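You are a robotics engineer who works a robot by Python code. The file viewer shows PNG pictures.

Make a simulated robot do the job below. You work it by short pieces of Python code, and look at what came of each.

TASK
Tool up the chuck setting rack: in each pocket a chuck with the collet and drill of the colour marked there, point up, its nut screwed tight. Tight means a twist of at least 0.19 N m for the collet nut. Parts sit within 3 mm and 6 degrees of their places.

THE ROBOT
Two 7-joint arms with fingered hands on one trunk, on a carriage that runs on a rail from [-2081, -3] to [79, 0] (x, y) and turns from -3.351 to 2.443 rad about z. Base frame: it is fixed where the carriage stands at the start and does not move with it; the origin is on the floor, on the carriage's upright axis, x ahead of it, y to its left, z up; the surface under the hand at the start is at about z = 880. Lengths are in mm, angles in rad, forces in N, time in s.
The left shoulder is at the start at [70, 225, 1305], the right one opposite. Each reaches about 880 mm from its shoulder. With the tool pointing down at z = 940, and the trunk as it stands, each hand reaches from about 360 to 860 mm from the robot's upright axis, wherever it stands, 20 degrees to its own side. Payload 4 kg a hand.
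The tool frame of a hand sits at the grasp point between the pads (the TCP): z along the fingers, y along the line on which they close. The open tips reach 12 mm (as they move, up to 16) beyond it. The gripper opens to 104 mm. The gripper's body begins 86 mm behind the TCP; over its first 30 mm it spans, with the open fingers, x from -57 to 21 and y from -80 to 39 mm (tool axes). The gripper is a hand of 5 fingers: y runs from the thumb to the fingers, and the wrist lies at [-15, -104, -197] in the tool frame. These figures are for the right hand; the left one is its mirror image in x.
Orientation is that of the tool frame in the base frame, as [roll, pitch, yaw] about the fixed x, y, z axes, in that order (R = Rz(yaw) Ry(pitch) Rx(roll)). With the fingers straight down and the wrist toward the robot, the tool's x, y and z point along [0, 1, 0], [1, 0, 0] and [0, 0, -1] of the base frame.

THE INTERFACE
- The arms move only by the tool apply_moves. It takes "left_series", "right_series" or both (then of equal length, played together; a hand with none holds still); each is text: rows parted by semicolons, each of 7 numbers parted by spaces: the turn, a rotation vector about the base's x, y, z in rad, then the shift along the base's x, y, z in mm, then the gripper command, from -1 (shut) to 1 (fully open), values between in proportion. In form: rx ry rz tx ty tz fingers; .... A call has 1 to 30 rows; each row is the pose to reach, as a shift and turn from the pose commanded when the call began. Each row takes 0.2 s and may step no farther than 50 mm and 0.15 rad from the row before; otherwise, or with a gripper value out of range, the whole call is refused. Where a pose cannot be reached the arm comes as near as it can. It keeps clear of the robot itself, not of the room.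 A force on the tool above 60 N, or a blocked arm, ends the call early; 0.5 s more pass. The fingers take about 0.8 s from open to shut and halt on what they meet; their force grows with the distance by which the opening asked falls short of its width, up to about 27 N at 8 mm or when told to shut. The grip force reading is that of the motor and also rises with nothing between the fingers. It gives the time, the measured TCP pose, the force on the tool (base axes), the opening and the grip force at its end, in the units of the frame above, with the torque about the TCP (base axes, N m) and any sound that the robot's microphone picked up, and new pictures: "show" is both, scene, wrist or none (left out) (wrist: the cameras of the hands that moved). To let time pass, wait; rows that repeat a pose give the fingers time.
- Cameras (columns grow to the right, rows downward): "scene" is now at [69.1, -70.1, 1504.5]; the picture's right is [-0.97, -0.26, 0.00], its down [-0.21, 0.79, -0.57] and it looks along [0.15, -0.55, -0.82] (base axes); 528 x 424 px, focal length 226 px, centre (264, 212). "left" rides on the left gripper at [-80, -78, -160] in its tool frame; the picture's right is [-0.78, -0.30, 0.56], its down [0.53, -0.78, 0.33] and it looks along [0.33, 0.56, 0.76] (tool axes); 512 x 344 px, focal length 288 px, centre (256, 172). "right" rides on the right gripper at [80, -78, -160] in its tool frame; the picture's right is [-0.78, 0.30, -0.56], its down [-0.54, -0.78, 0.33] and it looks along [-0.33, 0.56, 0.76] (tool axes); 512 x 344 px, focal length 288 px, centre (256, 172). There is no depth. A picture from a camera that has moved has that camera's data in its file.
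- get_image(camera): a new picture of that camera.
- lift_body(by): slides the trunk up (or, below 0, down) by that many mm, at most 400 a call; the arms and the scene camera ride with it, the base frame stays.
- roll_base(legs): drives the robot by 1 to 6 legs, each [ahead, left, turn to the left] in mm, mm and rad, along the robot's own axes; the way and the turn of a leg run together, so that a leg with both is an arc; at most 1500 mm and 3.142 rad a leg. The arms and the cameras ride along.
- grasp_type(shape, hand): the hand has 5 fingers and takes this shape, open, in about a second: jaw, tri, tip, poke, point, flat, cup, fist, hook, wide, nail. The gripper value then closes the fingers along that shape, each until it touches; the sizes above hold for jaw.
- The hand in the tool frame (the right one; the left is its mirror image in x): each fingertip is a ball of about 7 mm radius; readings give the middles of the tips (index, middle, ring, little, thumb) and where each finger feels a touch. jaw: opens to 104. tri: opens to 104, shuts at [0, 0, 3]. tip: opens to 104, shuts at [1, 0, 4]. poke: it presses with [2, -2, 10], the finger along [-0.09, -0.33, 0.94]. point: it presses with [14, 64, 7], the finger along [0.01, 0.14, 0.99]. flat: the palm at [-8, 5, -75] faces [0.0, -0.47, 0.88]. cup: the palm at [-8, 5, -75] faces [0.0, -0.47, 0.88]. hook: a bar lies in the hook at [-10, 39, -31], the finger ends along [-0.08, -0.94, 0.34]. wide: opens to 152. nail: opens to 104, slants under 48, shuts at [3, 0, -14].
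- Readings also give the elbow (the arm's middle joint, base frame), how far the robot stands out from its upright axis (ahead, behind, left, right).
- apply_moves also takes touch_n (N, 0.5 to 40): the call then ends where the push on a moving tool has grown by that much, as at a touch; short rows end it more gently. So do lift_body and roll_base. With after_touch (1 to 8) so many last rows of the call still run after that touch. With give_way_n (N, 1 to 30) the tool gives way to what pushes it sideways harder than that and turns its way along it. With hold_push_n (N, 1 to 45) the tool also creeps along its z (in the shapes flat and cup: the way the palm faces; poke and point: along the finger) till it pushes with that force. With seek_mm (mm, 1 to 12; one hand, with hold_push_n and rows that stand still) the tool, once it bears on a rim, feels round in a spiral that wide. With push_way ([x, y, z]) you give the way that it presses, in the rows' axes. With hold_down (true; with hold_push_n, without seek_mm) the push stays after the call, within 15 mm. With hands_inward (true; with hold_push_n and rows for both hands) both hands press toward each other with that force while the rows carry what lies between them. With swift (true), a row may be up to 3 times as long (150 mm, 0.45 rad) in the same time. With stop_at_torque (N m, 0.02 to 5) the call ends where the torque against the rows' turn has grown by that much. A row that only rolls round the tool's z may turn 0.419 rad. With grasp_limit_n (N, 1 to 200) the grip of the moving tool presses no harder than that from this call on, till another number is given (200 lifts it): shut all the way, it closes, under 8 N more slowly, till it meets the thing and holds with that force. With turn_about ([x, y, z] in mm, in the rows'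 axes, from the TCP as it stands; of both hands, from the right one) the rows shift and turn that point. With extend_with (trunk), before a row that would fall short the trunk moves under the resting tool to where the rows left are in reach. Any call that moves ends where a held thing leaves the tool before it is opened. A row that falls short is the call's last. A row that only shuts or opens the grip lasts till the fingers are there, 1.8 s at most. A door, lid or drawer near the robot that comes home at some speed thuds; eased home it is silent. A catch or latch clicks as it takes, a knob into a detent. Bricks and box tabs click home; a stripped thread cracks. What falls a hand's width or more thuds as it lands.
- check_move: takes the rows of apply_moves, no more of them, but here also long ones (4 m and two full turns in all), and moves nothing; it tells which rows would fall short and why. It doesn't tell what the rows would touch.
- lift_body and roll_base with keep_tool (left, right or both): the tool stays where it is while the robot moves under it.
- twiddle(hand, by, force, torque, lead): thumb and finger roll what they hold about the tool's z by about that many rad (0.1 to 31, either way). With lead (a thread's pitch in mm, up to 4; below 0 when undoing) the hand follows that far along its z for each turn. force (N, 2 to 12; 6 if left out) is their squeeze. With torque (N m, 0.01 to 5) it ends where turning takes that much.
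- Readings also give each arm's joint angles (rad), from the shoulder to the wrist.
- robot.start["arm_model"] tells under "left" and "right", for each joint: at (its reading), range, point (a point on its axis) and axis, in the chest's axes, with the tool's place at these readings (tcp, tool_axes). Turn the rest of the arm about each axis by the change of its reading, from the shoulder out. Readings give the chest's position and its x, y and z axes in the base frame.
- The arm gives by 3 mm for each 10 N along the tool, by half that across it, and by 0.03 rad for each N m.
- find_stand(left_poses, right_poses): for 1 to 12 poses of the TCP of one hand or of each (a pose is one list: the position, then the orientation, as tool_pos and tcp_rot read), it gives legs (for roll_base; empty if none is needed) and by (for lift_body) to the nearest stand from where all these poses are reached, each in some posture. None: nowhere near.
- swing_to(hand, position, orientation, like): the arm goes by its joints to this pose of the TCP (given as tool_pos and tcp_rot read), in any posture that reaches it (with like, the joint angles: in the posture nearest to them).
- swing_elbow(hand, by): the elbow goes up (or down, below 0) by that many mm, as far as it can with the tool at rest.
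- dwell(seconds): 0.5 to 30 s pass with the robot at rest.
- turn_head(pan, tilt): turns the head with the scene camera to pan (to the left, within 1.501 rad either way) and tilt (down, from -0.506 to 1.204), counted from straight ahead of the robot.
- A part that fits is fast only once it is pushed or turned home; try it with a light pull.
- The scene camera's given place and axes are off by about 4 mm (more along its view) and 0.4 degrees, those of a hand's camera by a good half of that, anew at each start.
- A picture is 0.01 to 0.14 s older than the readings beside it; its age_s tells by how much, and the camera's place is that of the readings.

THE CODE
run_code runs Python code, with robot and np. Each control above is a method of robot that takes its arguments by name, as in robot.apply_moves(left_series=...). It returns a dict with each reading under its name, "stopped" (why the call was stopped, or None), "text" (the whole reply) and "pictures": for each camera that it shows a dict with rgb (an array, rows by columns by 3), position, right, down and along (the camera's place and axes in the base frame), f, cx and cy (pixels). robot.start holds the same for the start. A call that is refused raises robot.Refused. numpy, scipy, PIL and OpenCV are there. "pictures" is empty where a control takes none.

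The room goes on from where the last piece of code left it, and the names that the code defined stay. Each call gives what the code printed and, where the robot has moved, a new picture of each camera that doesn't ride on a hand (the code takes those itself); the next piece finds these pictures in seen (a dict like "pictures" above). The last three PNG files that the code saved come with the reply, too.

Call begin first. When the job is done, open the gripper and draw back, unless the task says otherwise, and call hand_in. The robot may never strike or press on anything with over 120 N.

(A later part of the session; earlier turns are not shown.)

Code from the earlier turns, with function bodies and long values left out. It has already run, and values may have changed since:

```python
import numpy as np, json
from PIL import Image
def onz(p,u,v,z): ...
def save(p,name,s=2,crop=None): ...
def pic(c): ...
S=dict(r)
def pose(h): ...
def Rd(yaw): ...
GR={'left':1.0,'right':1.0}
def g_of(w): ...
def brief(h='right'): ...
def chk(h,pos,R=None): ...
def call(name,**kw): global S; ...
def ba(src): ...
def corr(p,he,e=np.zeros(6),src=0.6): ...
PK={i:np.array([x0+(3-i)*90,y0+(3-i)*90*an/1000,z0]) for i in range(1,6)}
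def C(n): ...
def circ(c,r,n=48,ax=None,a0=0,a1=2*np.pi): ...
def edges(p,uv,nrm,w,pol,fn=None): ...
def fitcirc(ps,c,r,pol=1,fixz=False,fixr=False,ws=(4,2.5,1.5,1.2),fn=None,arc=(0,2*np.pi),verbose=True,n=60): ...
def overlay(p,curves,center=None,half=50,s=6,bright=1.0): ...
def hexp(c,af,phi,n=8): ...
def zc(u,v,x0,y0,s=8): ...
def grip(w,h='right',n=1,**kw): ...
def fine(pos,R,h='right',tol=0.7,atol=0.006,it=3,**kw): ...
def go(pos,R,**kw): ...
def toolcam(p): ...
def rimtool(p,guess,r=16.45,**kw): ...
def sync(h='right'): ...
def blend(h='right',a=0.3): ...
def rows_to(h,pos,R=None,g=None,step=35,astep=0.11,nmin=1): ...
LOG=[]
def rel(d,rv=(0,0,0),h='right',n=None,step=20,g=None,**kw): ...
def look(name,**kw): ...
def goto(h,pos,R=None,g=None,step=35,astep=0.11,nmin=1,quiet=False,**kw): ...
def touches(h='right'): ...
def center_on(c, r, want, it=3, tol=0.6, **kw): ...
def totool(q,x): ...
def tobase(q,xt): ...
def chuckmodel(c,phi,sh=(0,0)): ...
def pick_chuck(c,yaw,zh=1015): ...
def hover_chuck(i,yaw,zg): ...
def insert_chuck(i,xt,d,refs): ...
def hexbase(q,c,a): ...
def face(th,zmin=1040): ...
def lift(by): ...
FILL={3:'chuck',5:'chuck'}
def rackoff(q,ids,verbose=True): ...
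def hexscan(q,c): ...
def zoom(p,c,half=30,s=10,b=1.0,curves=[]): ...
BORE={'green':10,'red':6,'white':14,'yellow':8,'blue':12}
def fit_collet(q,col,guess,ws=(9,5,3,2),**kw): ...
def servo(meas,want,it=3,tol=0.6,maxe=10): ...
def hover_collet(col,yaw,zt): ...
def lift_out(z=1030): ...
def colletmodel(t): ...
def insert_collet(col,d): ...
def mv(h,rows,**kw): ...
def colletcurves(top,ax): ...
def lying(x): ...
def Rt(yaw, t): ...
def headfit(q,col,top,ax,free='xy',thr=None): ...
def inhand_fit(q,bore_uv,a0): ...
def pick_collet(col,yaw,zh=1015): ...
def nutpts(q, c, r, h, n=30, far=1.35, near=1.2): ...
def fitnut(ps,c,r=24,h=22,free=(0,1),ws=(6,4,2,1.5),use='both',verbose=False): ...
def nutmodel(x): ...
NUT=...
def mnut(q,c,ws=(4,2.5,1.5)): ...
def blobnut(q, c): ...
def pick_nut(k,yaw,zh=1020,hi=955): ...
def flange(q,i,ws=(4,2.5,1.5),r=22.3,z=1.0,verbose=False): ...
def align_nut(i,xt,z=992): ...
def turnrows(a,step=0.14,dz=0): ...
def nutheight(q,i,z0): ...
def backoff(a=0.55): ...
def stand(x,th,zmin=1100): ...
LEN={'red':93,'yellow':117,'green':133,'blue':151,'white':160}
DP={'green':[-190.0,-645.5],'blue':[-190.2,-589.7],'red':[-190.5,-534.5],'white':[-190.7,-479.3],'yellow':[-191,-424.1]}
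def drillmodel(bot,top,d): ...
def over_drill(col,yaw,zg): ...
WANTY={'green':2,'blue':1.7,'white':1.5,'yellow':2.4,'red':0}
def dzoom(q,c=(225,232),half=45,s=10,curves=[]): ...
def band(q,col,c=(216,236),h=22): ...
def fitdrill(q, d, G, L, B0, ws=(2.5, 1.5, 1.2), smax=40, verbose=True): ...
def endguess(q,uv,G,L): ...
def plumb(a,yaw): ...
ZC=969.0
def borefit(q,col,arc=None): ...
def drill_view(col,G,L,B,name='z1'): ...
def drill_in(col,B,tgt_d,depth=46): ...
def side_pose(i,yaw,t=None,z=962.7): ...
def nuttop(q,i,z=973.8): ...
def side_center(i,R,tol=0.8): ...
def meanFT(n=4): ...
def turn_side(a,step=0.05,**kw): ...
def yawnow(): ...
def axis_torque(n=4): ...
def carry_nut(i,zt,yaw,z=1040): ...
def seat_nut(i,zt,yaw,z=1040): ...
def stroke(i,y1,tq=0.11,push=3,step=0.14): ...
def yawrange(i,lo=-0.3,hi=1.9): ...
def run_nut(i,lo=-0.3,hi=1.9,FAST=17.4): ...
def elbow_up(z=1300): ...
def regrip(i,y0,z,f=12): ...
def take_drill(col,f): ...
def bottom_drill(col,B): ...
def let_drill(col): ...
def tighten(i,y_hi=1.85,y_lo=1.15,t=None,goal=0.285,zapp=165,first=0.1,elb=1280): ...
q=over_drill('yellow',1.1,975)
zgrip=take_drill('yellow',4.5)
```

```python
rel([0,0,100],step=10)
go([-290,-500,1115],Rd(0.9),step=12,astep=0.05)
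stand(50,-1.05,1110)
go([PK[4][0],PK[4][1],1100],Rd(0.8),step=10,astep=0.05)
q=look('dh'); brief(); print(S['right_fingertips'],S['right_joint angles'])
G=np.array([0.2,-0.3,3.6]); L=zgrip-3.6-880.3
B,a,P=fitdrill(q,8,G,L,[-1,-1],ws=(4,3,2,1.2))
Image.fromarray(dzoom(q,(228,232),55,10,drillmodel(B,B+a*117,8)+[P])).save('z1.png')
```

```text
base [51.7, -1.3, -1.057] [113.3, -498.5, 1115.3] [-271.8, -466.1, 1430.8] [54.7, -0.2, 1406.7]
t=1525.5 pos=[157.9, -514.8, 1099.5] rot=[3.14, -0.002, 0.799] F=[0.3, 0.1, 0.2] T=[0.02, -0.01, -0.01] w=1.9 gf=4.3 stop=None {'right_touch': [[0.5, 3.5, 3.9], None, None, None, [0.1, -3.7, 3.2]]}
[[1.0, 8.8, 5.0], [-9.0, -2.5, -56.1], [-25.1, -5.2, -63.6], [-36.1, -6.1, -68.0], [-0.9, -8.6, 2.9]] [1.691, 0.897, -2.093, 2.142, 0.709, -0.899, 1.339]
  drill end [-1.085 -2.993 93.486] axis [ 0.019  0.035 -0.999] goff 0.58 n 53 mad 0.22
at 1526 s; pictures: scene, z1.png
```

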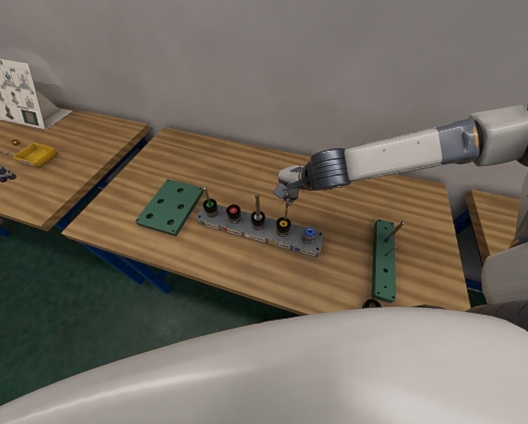

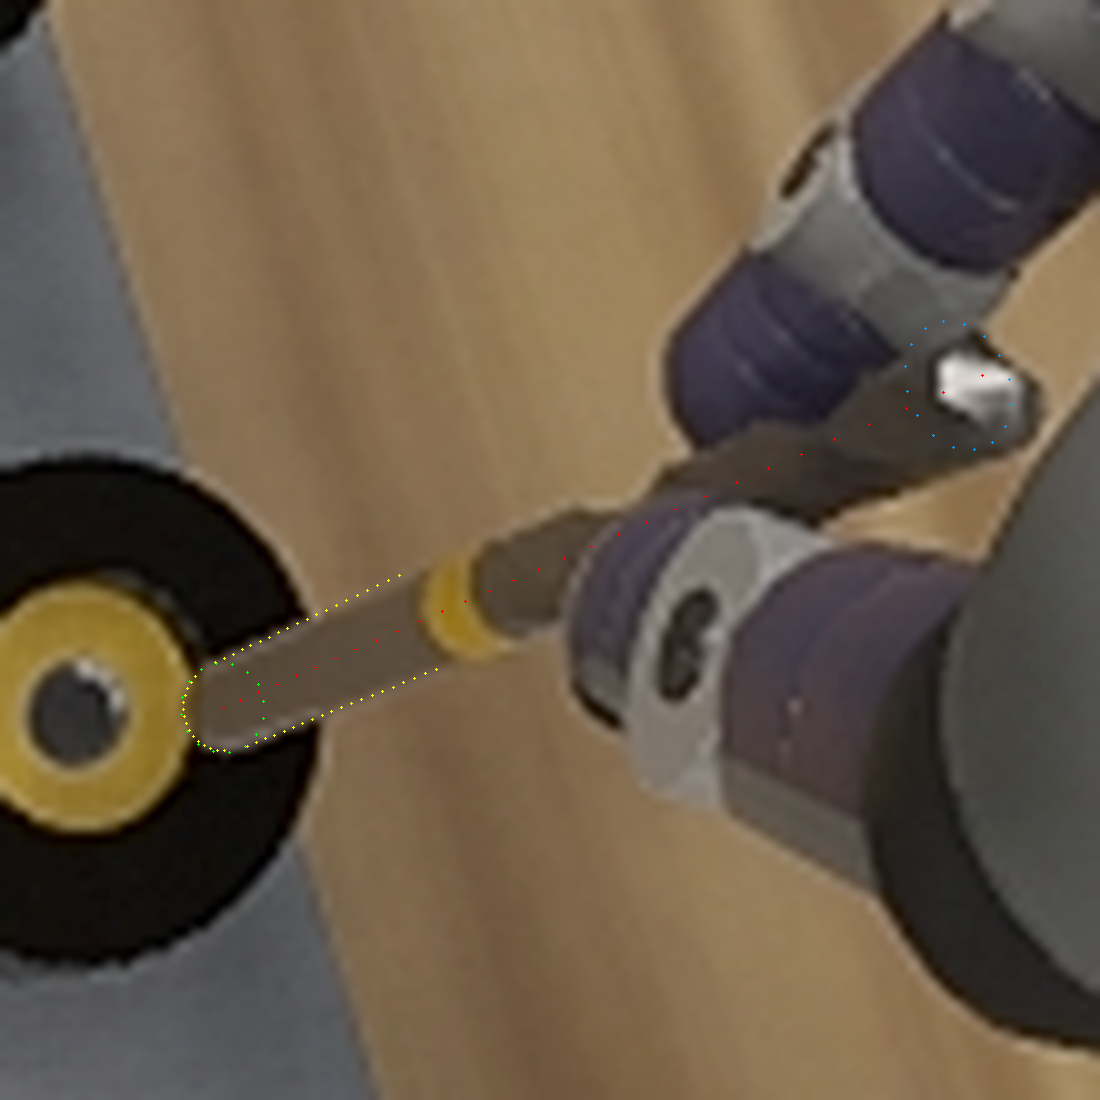

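```python
G=np.array([-0.4,-0.1,3.6]); B,a,P=fitdrill(q,8,G,L,B)
R=plumb(a,0.8)
go(np.r_[PK[4][:2],ZC+14]-R.apply(B),R,step=8,astep=0.04)
B,a,Bb,ab,n,b=drill_view('yellow',G,L,B,'z2')
assert np.linalg.norm(((n+b)/2-Bb)[:2])<5
st,Bb=drill_in('yellow',B,(n+b)/2-Bb)
```

```text
drill end [-1.058 -2.979 93.483] axis [ 0.013  0.038 -0.999] goff 0.75 n 54 mad 0.24
  drill end [-1.155 -3.065 93.501] axis [ 0.009  0.034 -0.999] goff 0.11 n 51 mad 0.22
  end [ 157.076 -515.308  981.871] axis [-0.006  0.002  1.   ] nut [ 159.098 -514.446] bore [ 158.882 -513.377] d_nut [2.022 0.862] d_bore [1.806 1.931]
  end [ 159.357 -514.459  973.808] d [0.103 0.576] nut-bore [-0.149 -1.044]
  end [ 159.469 -514.255  973.713] d [ 0.025 -0.286] nut-bore [ 0.542 -1.176]
end now [ 160.718 -513.433  963.014] None [0.3, 0.3, -0.4]
at 1532 s; pictures: scene, z2.png, z1.png
```

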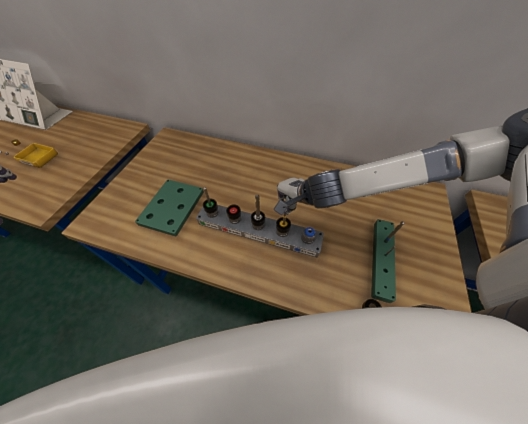

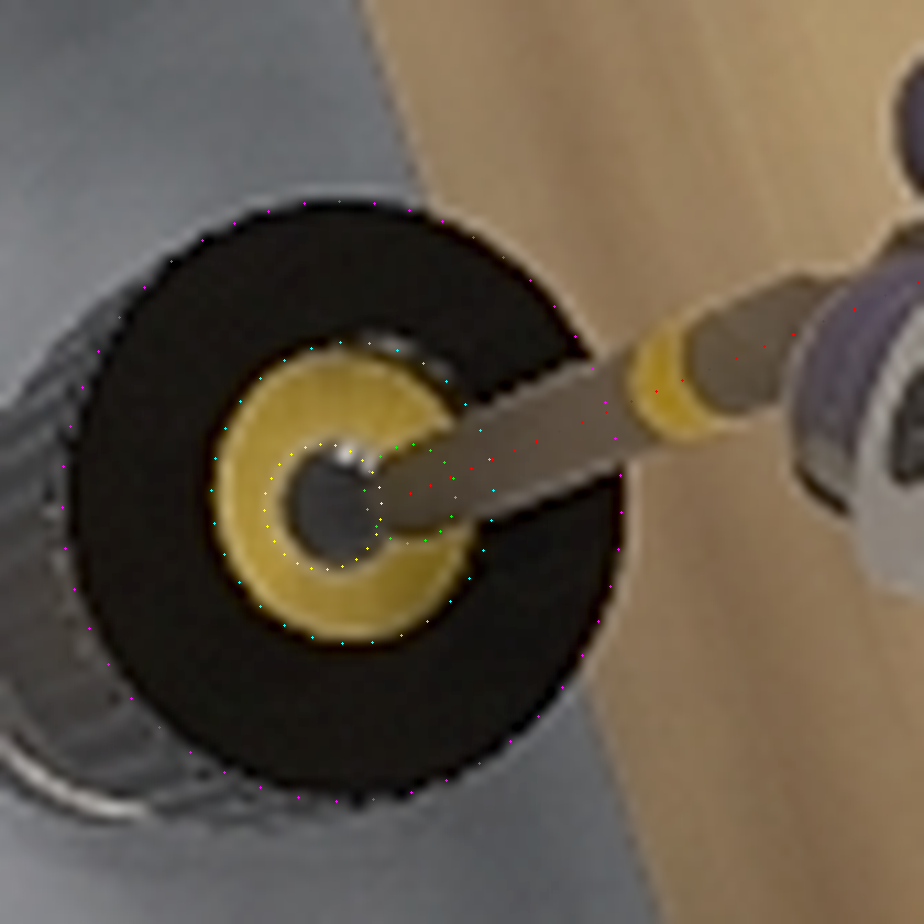

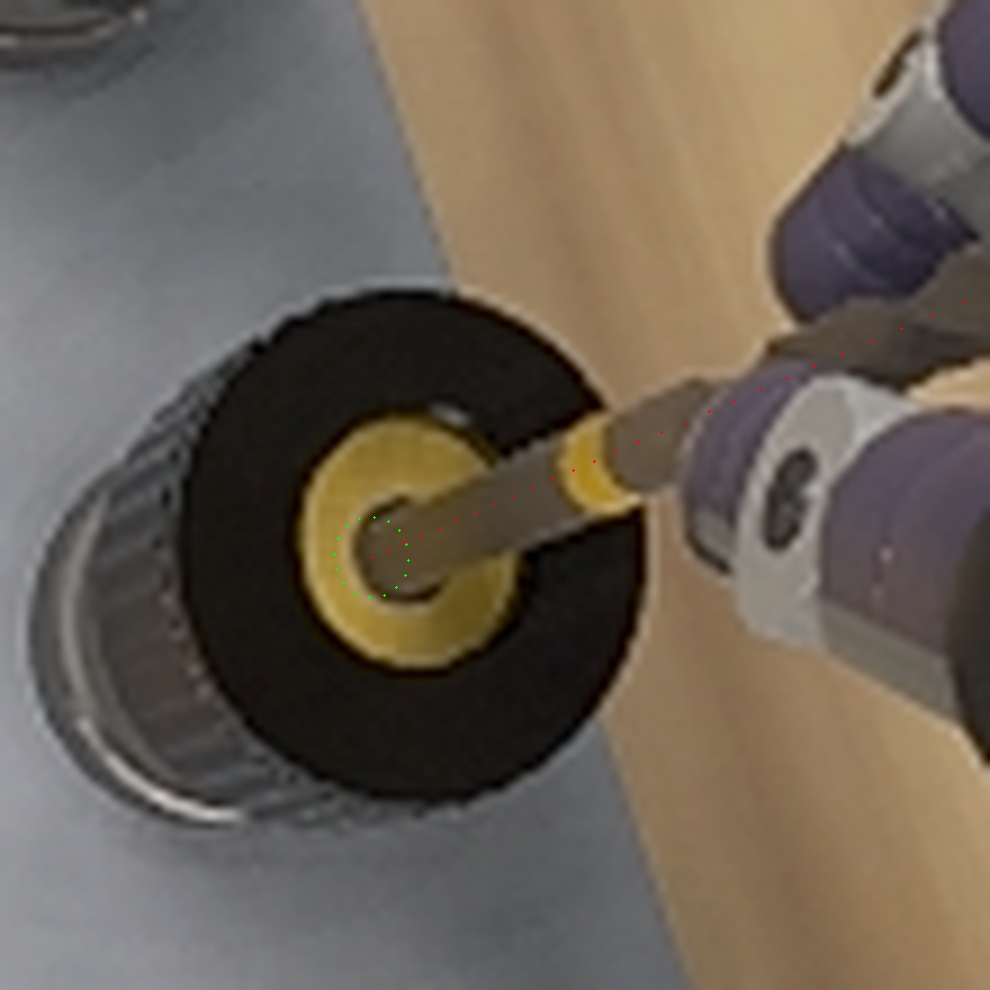

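```python
def bottom_drill(col,B,tn=2.2):
    r=rel([0,0,-41],n=28,touch_n=tn); q=look('t'); Bb=tobase(q,B); print('end now',Bb,r['stopped']); brief()
    Image.fromarray(overlay(q,drillmodel(Bb,Bb+[0,0,LEN[col]],BORE[col]),Bb+[0,0,60],55,7,1.3)).save('z2.png')
    return Bb[2]
def elbow_up(z=1300):
    call('dwell',seconds=0.5)
    if abs(S['right_elbow'][2]-z)>25:
        call('swing_elbow',hand='right',by=z-S['right_elbow'][2]); call('dwell',seconds=0.5); sync()
    print('elbow',S['right_elbow'],S['right_joint angles'])
zb=bottom_drill('yellow',B); assert 921<zb<931
let_drill('yellow'); rel([0,0,10])
call('grasp_type',shape='tri',hand='right'); GR['right']=1; call('dwell',seconds=0.5); sync()
elbow_up(1320)
print(tighten(4,y_hi=1.8,y_lo=1.1,t=np.radians(31),elb=1320))
```

```text
end now [ 159.918 -514.511  926.231] stopped in row 28 (right hand): the force on the tool changed by as much as was asked; the commanded pose now lies on the row's line, as far along as the tool got
t=1538.7 pos=[159.7, -514.4, 1019.9] rot=[3.104, -0.012, 0.8] F=[0.3, -0.2, 1.5] T=[-0.02, 0.0, 0.0] w=1.9 gf=4.2 stop=None {'right_touch': [[0.3, 4.0, 3.7], None, None, None, [0.1, -3.4, 2.7]]}
elbow [-250.0, -465.3, 1319.2] [1.086, 0.976, -1.302, 2.192, 0.726, -1.187, 0.988]
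elbow [-188.5, -486.7, 1300.9] [1.101, 0.773, -1.183, 1.401, 2.042, -1.381, -0.62]
  e [ 1.554  1.052 -1.087]
  e [1.267 1.058 0.104]
  e [ 1.345  1.023 -0.61 ]
  e [ 0.618  0.913 -0.31 ]
zero -0.228 [(0.1, 0.036), (0.2, 0.051), (0.3, 0.108), (0.34, 0.134), (0.39, 0.169), (0.44, 0.197), (0.49, 0.233), (0.54, 0.274), (0.58, 0.295), (0.6, 0.314)] final 0.322 [ 4.8   -2.65  -0.225] [-236.4, -437.3, 1246.1] [0.766, 0.857, -1.25, 1.471, 1.88, -0.684, -0.377]
True
at 1618 s; pictures: scene, z2.png, z1.png, t.png
```

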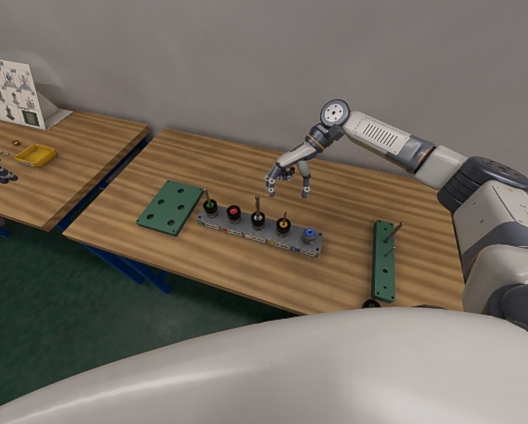

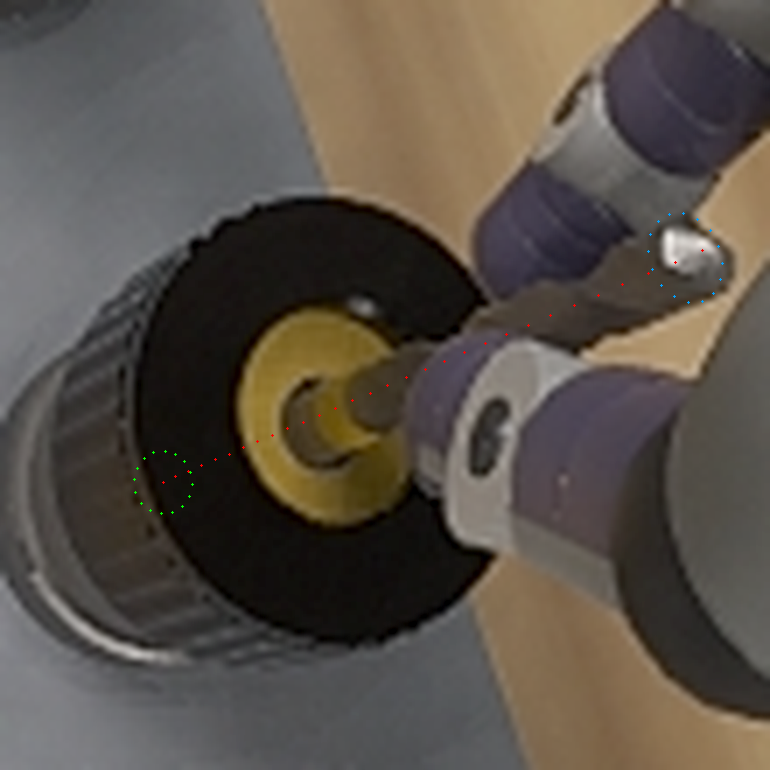

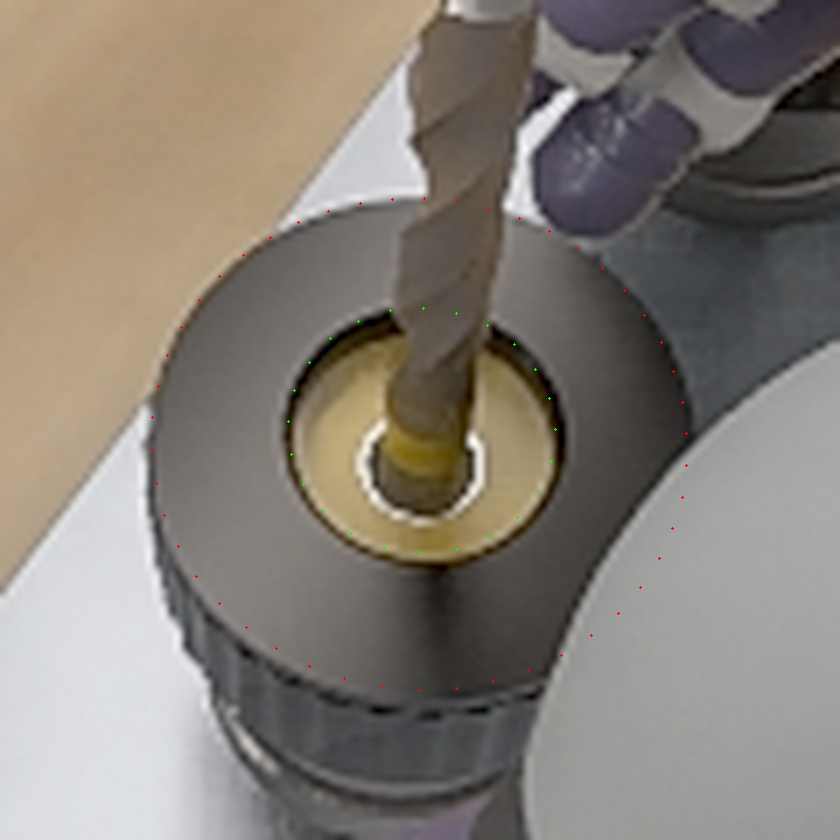

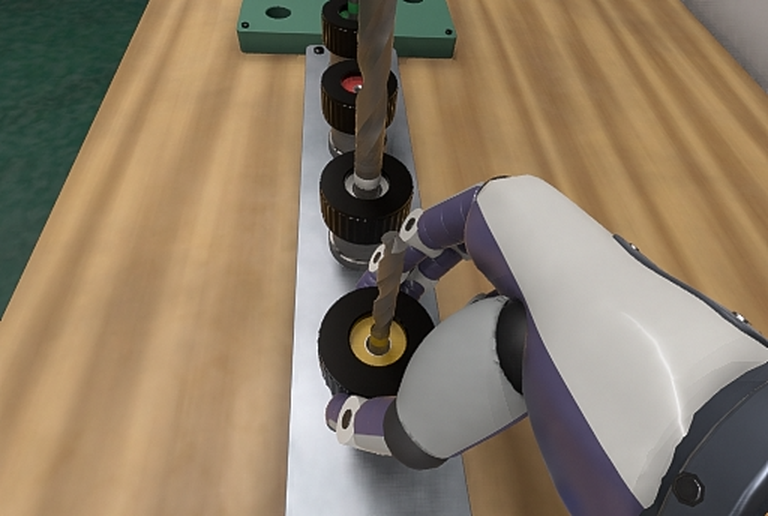

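```python
for t in LOG[-24:]:
    d={l.split(':')[0]:l for l in t.split('\n')}
    print(d['t'],d.get('right_ft_force','')[15:],d.get('right_torque','')[13:],d.get('right_grip_width','')[17:],d.get('right_touch','')[12:],[l for l in t.split('\n') if not l.startswith(('left','right_','t:','trunk','robot x','stands','chest','head','right joints'))])
```

```text
t: 1545.7  [1.0, 0.2, 0.4]  [0.01, 0.0, 0.01]  40.1  []
t: 1546.3  [0.6, -0.3, 0.3]  [0.01, 0.0, -0.02]  40.1  []
t: 1553.1  [0.3, 0.2, -0.9]  [0.03, 0.02, -0.03]  75.6  []
t: 1560.8  [-1.6, -0.1, 1.3]  [-0.01, -0.08, -0.03]  75.6  [-, [-9.0, 63.0, -15.7], -, -, -] []
t: 1562.1  [-3.6, -1.0, 0.4]  [0.05, -0.08, -0.11]  75.3  [-, [-7.6, 62.4, -17.1], -, -, -] []
t: 1563.0  [-4.9, -2.2, 1.3]  [-0.01, -0.12, -0.13]  75.7  [-, [-7.9, 63.4, -17.7], -, -, -] []
t: 1564.2  [-7.2, -2.8, 3.6]  [0.0, -0.29, -0.22]  75.5  [-, [-7.6, 63.3, -16.7], -, -, -] []
t: 1568.6  [-0.8, -0.3, -1.2]  [0.02, -0.01, 0.04]  57.1  [-, [-9.7, 59.2, -18.1], -, -, -] []
t: 1569.9  [0.5, 1.7, 0.0]  [-0.03, -0.04, 0.02]  41.4  [[5.9, 19.0, 3.0], [-9.2, 20.3, 3.2], -, -, [0.5, -29.0, 3.0]] []
t: 1570.9  [0.4, 1.4, 0.4]  [-0.06, -0.01, 0.0]  38.8  [[8.1, 17.6, 2.1], [-9.1, 20.0, 3.3], -, -, [-0.8, -28.9, 2.9]] []
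t: 1573.2  [1.7, 0.7, -0.1]  [-0.02, -0.02, 0.01]  38.4  [[7.4, 17.7, 2.1], [-9.5, 21.3, 3.9], -, -, [0.4, -28.9, 2.8]] []
t: 1576.0  [2.3, 0.6, -0.3]  [-0.04, -0.03, 0.05]  37.5  [[6.6, 17.9, 2.3], [-8.9, 19.9, 4.3], -, -, [-0.4, -29.4, 3.8]] []
t: 1578.9  [3.4, -1.0, 0.9]  [-0.02, 0.01, 0.09]  37.8  [[6.9, 18.6, 2.7], [-8.4, 19.5, 3.9], -, -, [-0.5, -29.1, 3.2]] []
t: 1581.4  [2.8, -1.3, -0.1]  [-0.02, 0.06, 0.12]  37.7  [[6.7, 18.5, 2.4], [-7.9, 20.4, 3.2], -, -, [-0.6, -29.1, 3.3]] []
t: 1583.9  [5.6, -1.6, -0.3]  [-0.02, -0.01, 0.15]  37.6  [[6.9, 18.9, 2.9], [-8.1, 20.4, 3.4], -, -, [1.2, -27.8, 3.3]] []
t: 1586.6  [2.9, -1.1, 0.3]  [-0.01, 0.02, 0.16]  37.6  [[6.9, 18.1, 3.6], [-8.4, 20.4, 3.7], -, -, [-0.9, -28.7, 3.0]] []
t: 1589.1  [4.8, -1.2, 1.0]  [-0.07, -0.02, 0.21]  37.6  [[6.5, 19.0, 2.5], [-7.9, 19.9, 4.3], -, -, [0.9, -28.4, 3.2]] []
t: 1591.8  [3.0, -2.0, 0.1]  [-0.04, 0.03, 0.28]  37.6  [[6.4, 19.7, 2.9], [-8.2, 20.3, 4.6], -, -, [0.1, -29.3, 3.8]] []
t: 1594.5  [3.2, -2.1, 0.3]  [-0.03, -0.14, 0.29]  37.7  [[7.4, 18.7, 3.2], [-9.6, 19.7, 3.8], -, -, [-0.8, -29.2, 3.1]] []
t: 1600.0  [5.0, -2.3, 0.5]  [0.01, 0.0, 0.34]  38.1  [[7.6, 19.3, 2.4], [-9.2, 21.0, 4.3], -, -, [0.8, -28.8, 3.2]] []
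t: 1607.4  [-0.6, 0.0, 0.2]  [0.0, 0.03, -0.02]  56.5  []
t: 1608.1  [-0.6, 0.7, -0.2]  [0.0, 0.0, 0.01]  71.8  []
t: 1611.4  [-0.3, -0.2, -0.8]  [-0.02, 0.0, 0.02]  72.1  []
t: 1618.4  [0.3, -0.3, -0.4]  [0.04, -0.02, -0.02]  72.1  []
at 1618 s; pictures: none, as the robot has not moved
```

```python
go([100,-560,1140],Rd(1.0)); elbow_up(1340)
stand(-250,-1.05,1130)
NUT[2]=mnut(C('d2'),onz(C('d2'),141/2,219/2,902.3),(8,5,3,1.5)); print(NUT[2])
go([-150,-400,1090],Rd(1.1))
zt=pick_nut(2,1.1,1020); print(S['right_elbow'])
rel([0,0,12],step=4); rel([0,0,100],step=20); go([-40,-420,1030],None,step=20)
z=seat_nut(5,zt,1.4,1030); print(S['right_elbow']); assert 976.5<z<980 and S['right_tool_pos'][2]<976
```

```text
elbow [-309.7, -439.5, 1347.2] [1.096, 1.178, -1.255, 2.084, 1.059, -0.962, 0.501]
base [-247.8, -0.8, -1.059] [-202.3, -561.2, 1140.3] [-610.1, -440.3, 1351.3] [-247.9, -0.8, 1411.7]
[-161.549 -354.406  902.3  ]
  in tool [ 0.122  1.447 52.52 ] base [-160.321 -355.007  902.3  ] err [ 1.076 -0.415]
  in tool [ 0.834  0.656 17.593] base [-159.929 -355.001  902.3  ] err [0.696 0.581]
  in tool [ 0.211 -0.21  17.358] base [-160.819 -354.134  902.3  ] err [-0.359  0.42 ]
t=1638.2 pos=[-160.5, -355.1, 897.3] rot=[3.141, 0.001, 1.097] F=[-0.6, 0.9, 0.6] T=[0.02, 0.01, 0.03] w=41.4 gf=12.4 stop=None {'right_touch': [[6.8, 23.5, 4.0], [-8.0, 24.6, 3.9], None, None, [-0.3, -23.5, 2.7]]}
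[-550.8, -396.1, 1199.3]
in hand [-0.289 -0.193 -4.872]
  fo [-1.124 -0.474] d [ 1.004 -0.105]
  fo [ 0.235 -0.198] d [ 0.152 -0.49 ]
t=1653.8 pos=[69.3, -514.9, 973.3] rot=[-3.14, -0.001, 1.399] F=[0.3, -0.1, 0.9] T=[-0.03, -0.01, -0.03] w=41.4 gf=12.2 stop=None {'right_touch': [[6.3, 23.1, 4.3], [-8.4, 24.0, 3.7], None, None, [1.1, -25.1, 3.4]]}
nut top 978.4704827524835
[-343.9, -463.3, 1241.2]
at 1654 s; pictures: scene, z1.png, t.png
```

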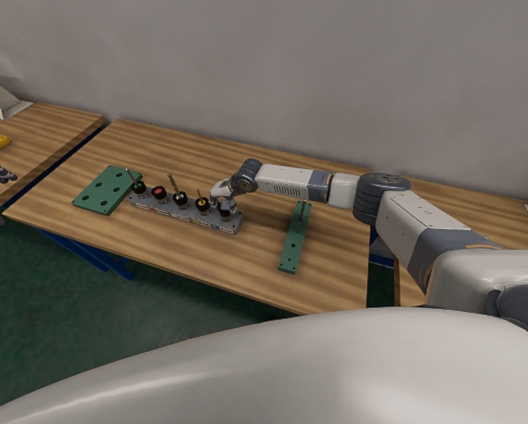

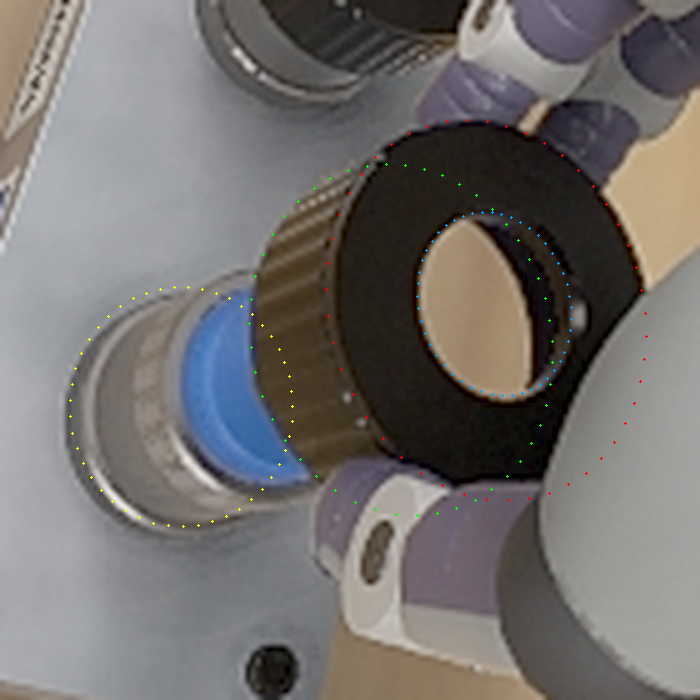

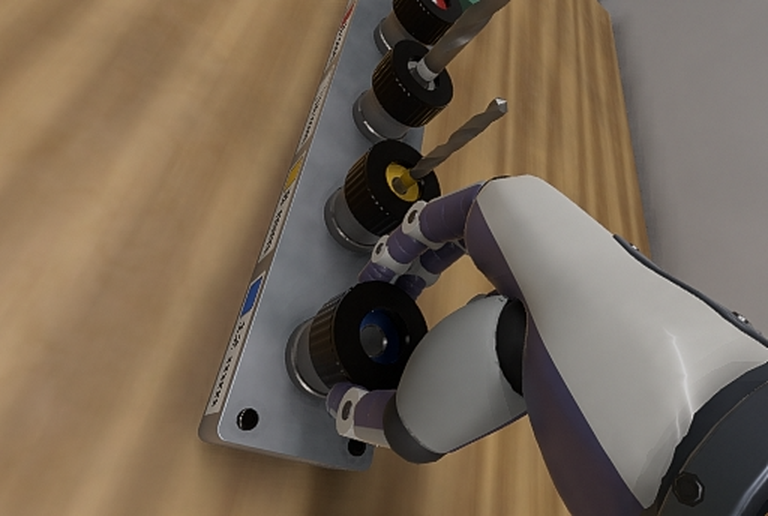

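```python
tot,st=run_nut(5,lo=-0.35,hi=1.4); print(axis_torque(4))
assert st and 18<tot<19.4
backoff(0.4); q=look('n5'); save(q,'z2',1.5); FILL[5]='nut'
```

```text
range -0.35 1.4
  turned 1.74 ztop 978.25 tcp [71.1, -515.1, 973.9] F [0.5, -0.2, 0.5] Tz 0.03 0.04 elbow [-225.8, -363.0, 1195.6] 
  turned 1.75 ztop 977.39 tcp [69.3, -515.5, 969.7] F [0.8, 0.7, 4.4] Tz 0.05 0.03 elbow [-218.4, -402.4, 1243.1] 
  turned 1.75 ztop 977.34 tcp [68.2, -517.3, 969.7] F [1.0, 0.8, 3.5] Tz 0.05 0.03 elbow [-221.4, -394.2, 1231.4] 
  turned 1.75 ztop 976.93 tcp [68.2, -515.3, 969.0] F [-1.0, 0.9, 3.6] Tz 0.02 0.02 elbow [-221.7, -402.4, 1241.9] 
  turned 1.75 ztop 976.62 tcp [69.4, -517.7, 969.8] F [0.8, 0.6, 3.0] Tz 0.04 0.05 elbow [-218.0, -394.2, 1237.5] 
  turned 1.75 ztop 975.81 tcp [69.3, -515.5, 967.3] F [-0.5, 0.1, 4.2] Tz 0.0 0.07 elbow [-223.0, -390.6, 1227.7] 
  turned 1.75 ztop 975.52 tcp [68.4, -516.4, 969.0] F [-0.5, -0.5, 3.5] Tz 0.03 0.06 elbow [-219.5, -399.6, 1241.7] 
  turned 1.74 ztop 975.68 tcp [68.9, -517.2, 969.1] F [-0.3, 0.3, 2.9] Tz 0.07 0.05 elbow [-220.8, -397.2, 1234.4] 
  turned 1.75 ztop 974.81 tcp [68.5, -516.5, 966.4] F [0.1, 0.1, 2.0] Tz 0.07 0.07 elbow [-222.5, -392.4, 1224.4] 
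  turned 1.65 ztop 975.08 tcp [67.5, -515.7, 967.5] F [-0.5, -0.6, 2.2] Tz 0.05 0.04 elbow [-230.1, -411.5, 1247.3] 
fast part 17.396443985369455 None
  turned 1.27 ztop 974.21 tcp [71.4, -516.5, 966.6] F [0.6, -0.7, 0.5] Tz 0.04 0.05 elbow [-269.1, -431.6, 1244.4] stopped in row 27 (right hand): the torque grew by the amount asked; t
total 18.666480676287577 stopped in row 27 (right hand): the torque grew by the amount asked; the commanded pose is now the measured one
(np.float64(0.017199694382656883), array([-0.45 , -0.325,  0.   ]))
t=1788.4 pos=[71.7, -516.5, 966.8] rot=[-3.138, 0.007, 0.528] F=[1.0, 0.4, -0.1] T=[-0.02, -0.03, -0.04] w=40.6 gf=12.2 stop=None {'right_touch': [[5.7, 22.4, 4.0], [-8.4, 21.6, 3.9], None, None, [1.0, -25.0, 3.0]]}
at 1791 s; pictures: scene, z2.png
```

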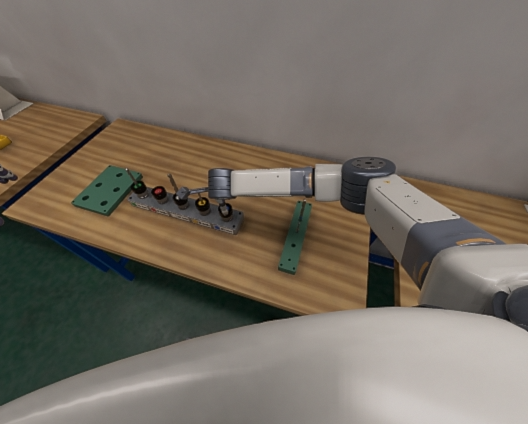

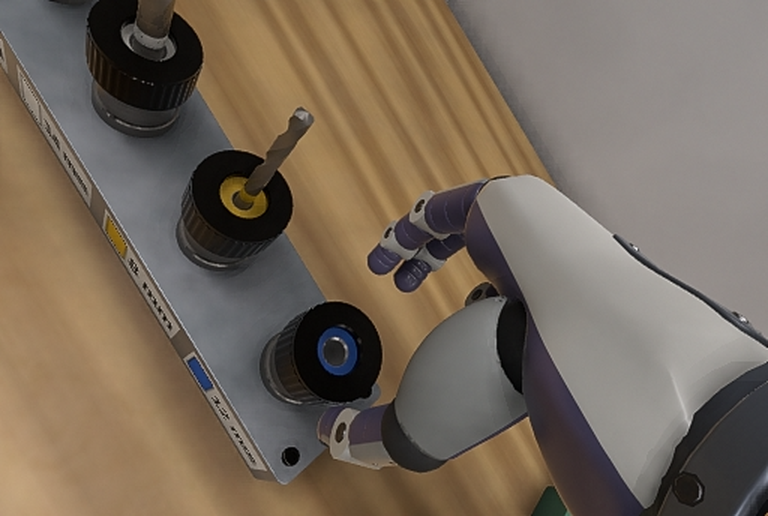

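```python
go([69,-515,1085],None)
WANTY['blue']=1.6
q=over_drill('blue',1.1,995); save(q,'t',1.5); Image.open('z1.png').resize((700,700)).save('z2.png')
zgrip=take_drill('blue',5); print(zgrip)
```

```text
t=1801.7 pos=[-191.9, -589.6, 996.0] rot=[3.139, -0.003, 1.098] F=[0.2, 0.4, 0.2] T=[-0.01, 0.01, 0.01] w=36.9 gf=0.1 stop=None {}
[[9.5, 25.1, 4.4], [-8.5, 24.4, 4.5], [-25.6, -7.2, -54.9], [-36.3, -8.4, -62.0], [-0.4, -27.0, 3.0]] [-567.8, -462.6, 1330.2]
t=1807.1 pos=[-192.5, -590.0, 995.1] rot=[3.139, -0.003, 1.098] F=[0.3, 0.1, -0.8] T=[0.03, 0.0, -0.01] w=4.1 gf=3.6 stop=None {'right_touch': [[4.8, 4.2, 4.3], [-4.3, 2.7, 4.7], None, None, [-0.1, -6.2, 2.7]]}
[[9.3, 7.3, 3.6], [-8.9, 5.4, 3.6], [-24.7, -5.1, -61.3], [-37.3, -6.6, -67.6], [0.2, -11.7, 2.4]]
t=1813.5 pos=[-193.3, -589.4, 1033.6] rot=[3.139, -0.003, 1.098] F=[0.3, 0.4, -1.7] T=[-0.01, 0.0, 0.01] w=3.0 gf=5.2 stop=None {'right_touch': [[5.2, 3.5, 4.3], [-4.4, 2.5, 3.8], None, None, [-0.5, -5.6, 2.8]]}
[[9.3, 7.3, 3.6], [-8.9, 5.4, 3.6], [-25.7, -4.4, -64.0], [-37.0, -5.1, -69.5], [0.2, -11.7, 2.4]]
995.7069104183668
at 1813 s; pictures: scene, t.png, z2.png, z1.png
```

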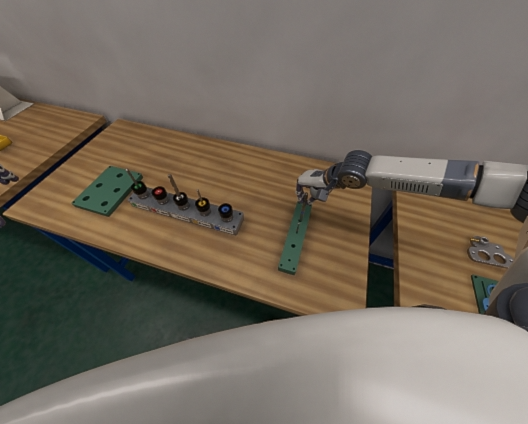

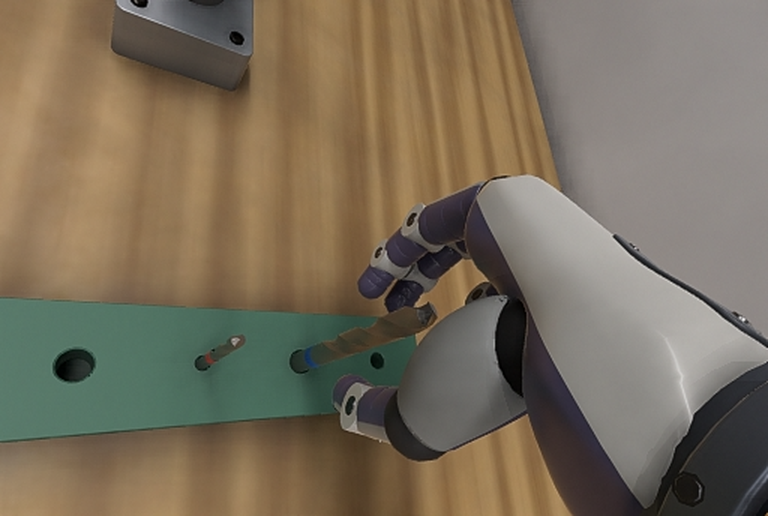

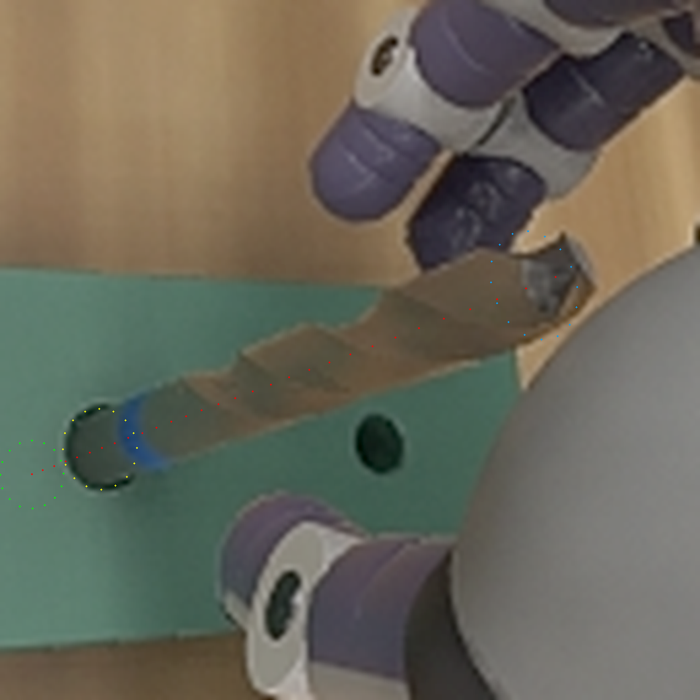

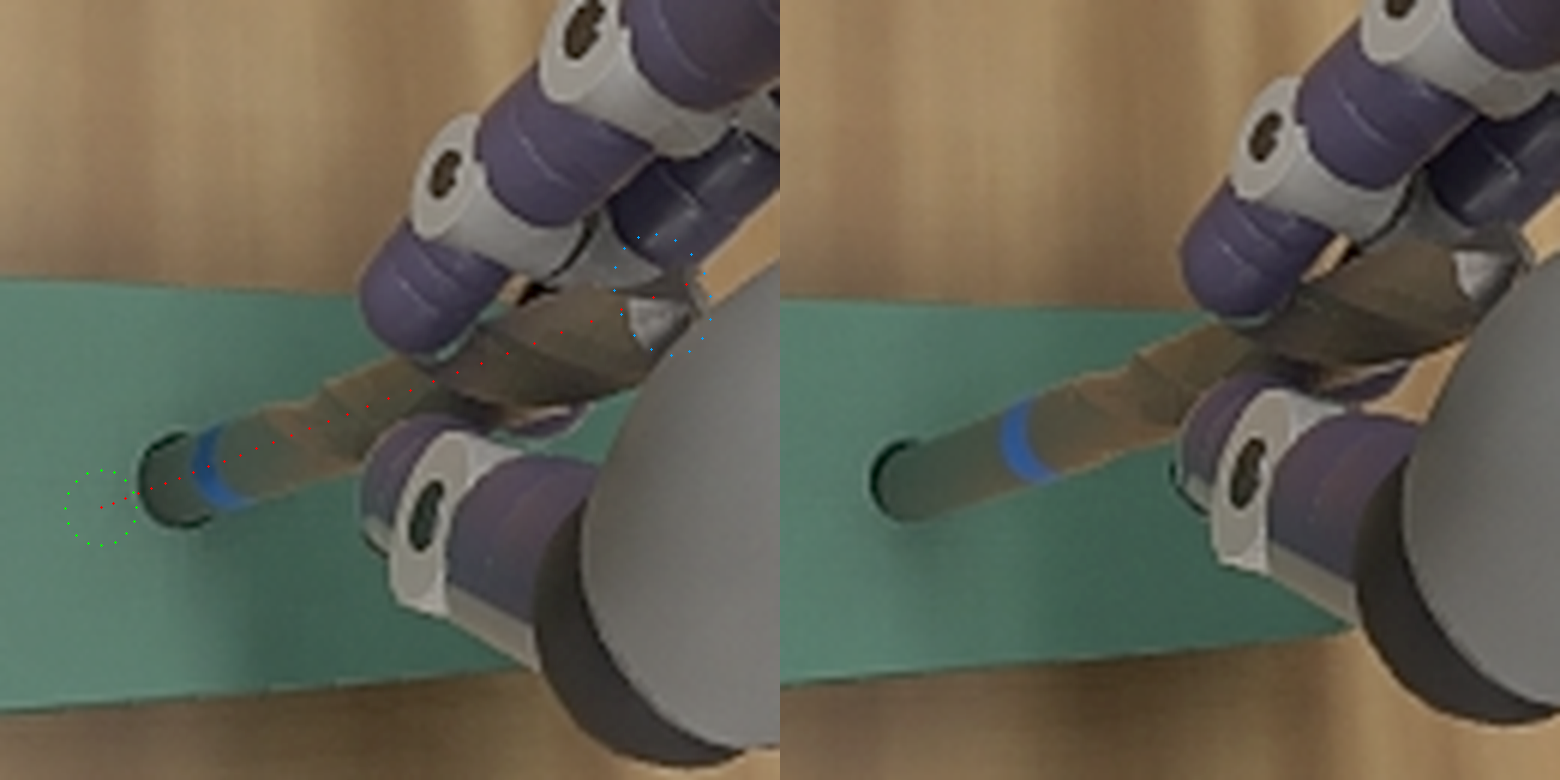

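```python
rel([0,0,90],step=10)
go([-180,-560,1125],Rd(0.8),step=12,astep=0.05)
stand(-50,-1.05,1120)
go([PK[5][0],PK[5][1],1120],Rd(0.8),step=10,astep=0.05)
q=look('dh'); brief(); print(S['right_fingertips'],S['right_joint angles'])
G=np.array([0.2,-0.6,3.6]); L=zgrip-3.6-880.3
B,a,P=fitdrill(q,12,G,L,[0,1],ws=(4,3,2,1.2))
Image.fromarray(dzoom(q,(228,228),65,9,drillmodel(B,B+a*151,12)+[P])).save('z1.png')
```

```text
stopped in leg 1: the held thing left the tool; the commanded pose is now the measured one
base [-134.0, 5.1, -1.053] [-61.2, -558.3, 1124.3] [-462.5, -464.9, 1373.2] [-129.3, 0.6, 1412.8]
t=1824.3 pos=[66.2, -514.9, 1120.8] rot=[3.137, 0.001, 0.799] F=[-0.4, 0.3, 0.5] T=[0.02, 0.0, -0.03] w=0.0 gf=4.6 stop=None {}
[[8.9, 2.9, 4.7], [-8.6, 2.8, 3.0], [-25.1, -4.2, -63.9], [-37.1, -7.1, -69.0], [-0.1, -5.4, 2.3]] [1.335, 0.679, -1.576, 1.946, 0.759, -1.173, 1.136]
  drill end [ -1.886   0.62  115.381] axis [ 0.019 -0.011 -1.   ] goff 0.04 n 12 mad 0.31
at 1824 s; pictures: scene, z1.png
```

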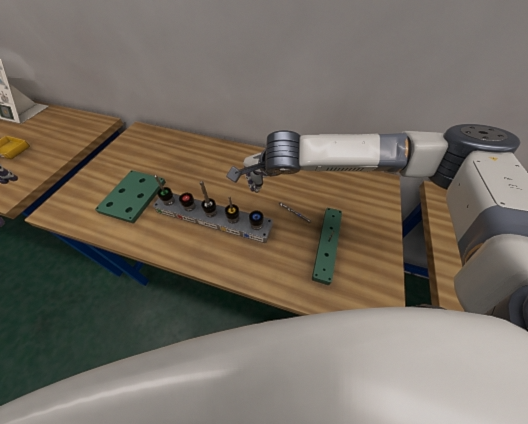

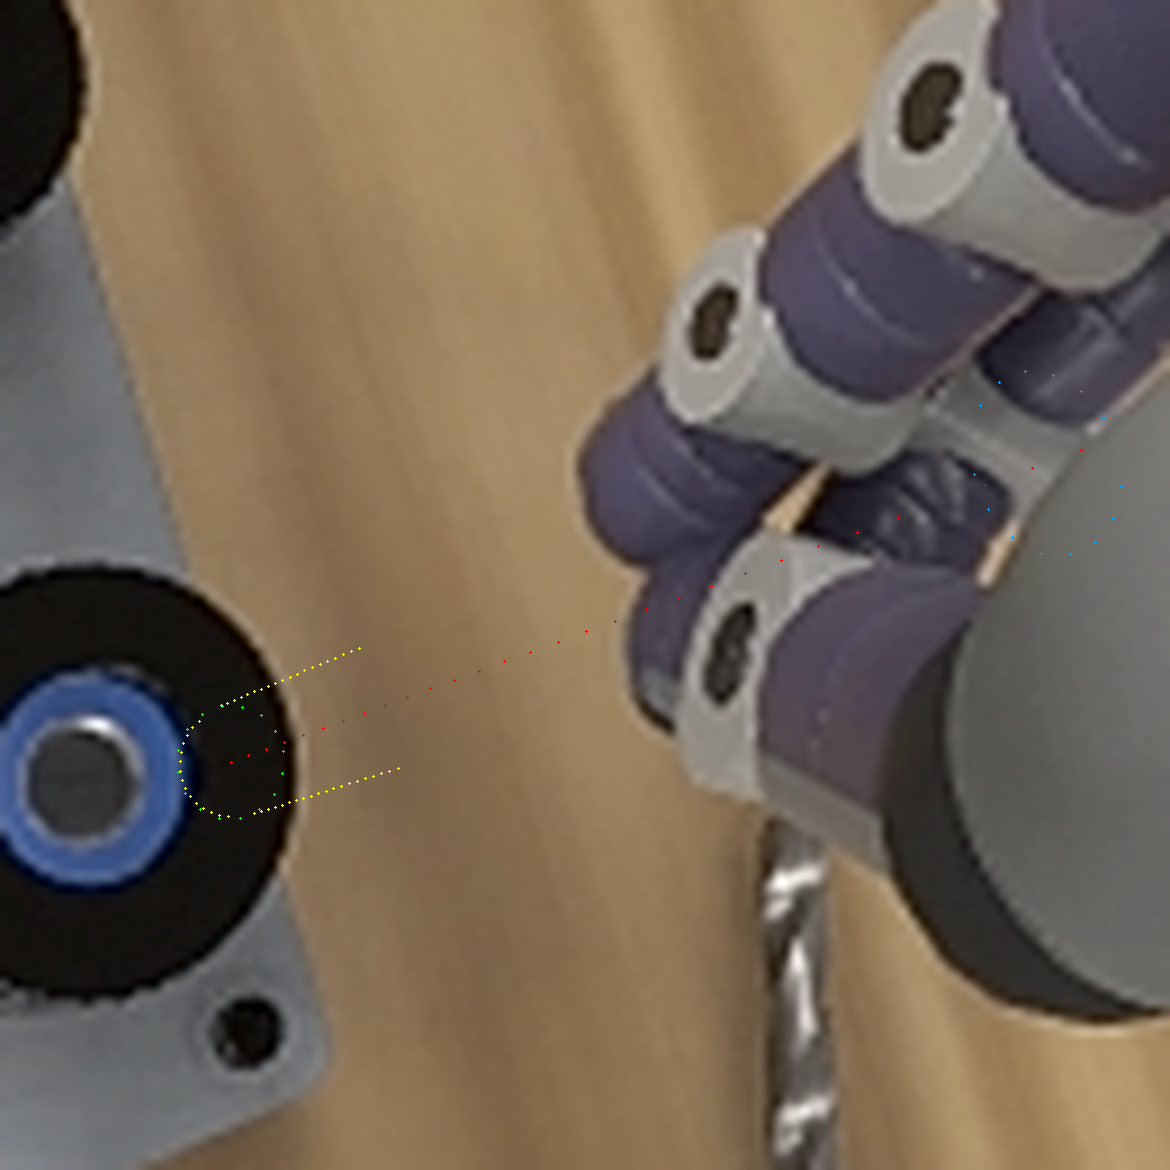

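```python
_call=call
def call(name,**kw):
    r=_call(name,**kw)
    ex=[l for l in r['text'].split('\n') if any(w in l.lower() for w in ('sound','heard','click','thud','crack'))]
    if ex: print('  !!',ex)
    if r.get('stopped') and 'left the tool' in r['stopped']: raise RuntimeError('lost it')
    return r
sc=pic('scene'); print(onz(sc,280,203,886),onz(sc,310,220,886))
grip(70)
go([-70,-590,1030],Rd(0.3)); qa=look('ba'); save(qa,'z1',2)
go([-130,-600,1030],Rd(0.9)); qb=look('bb'); save(qb,'z2',2); print(S['right_elbow'])
```

```text
[  25.227 -671.365  886.   ] [-107.047 -627.01   886.   ]
[-496.0, -442.9, 1360.8]
at 1830 s; pictures: scene, z1.png, z2.png
```

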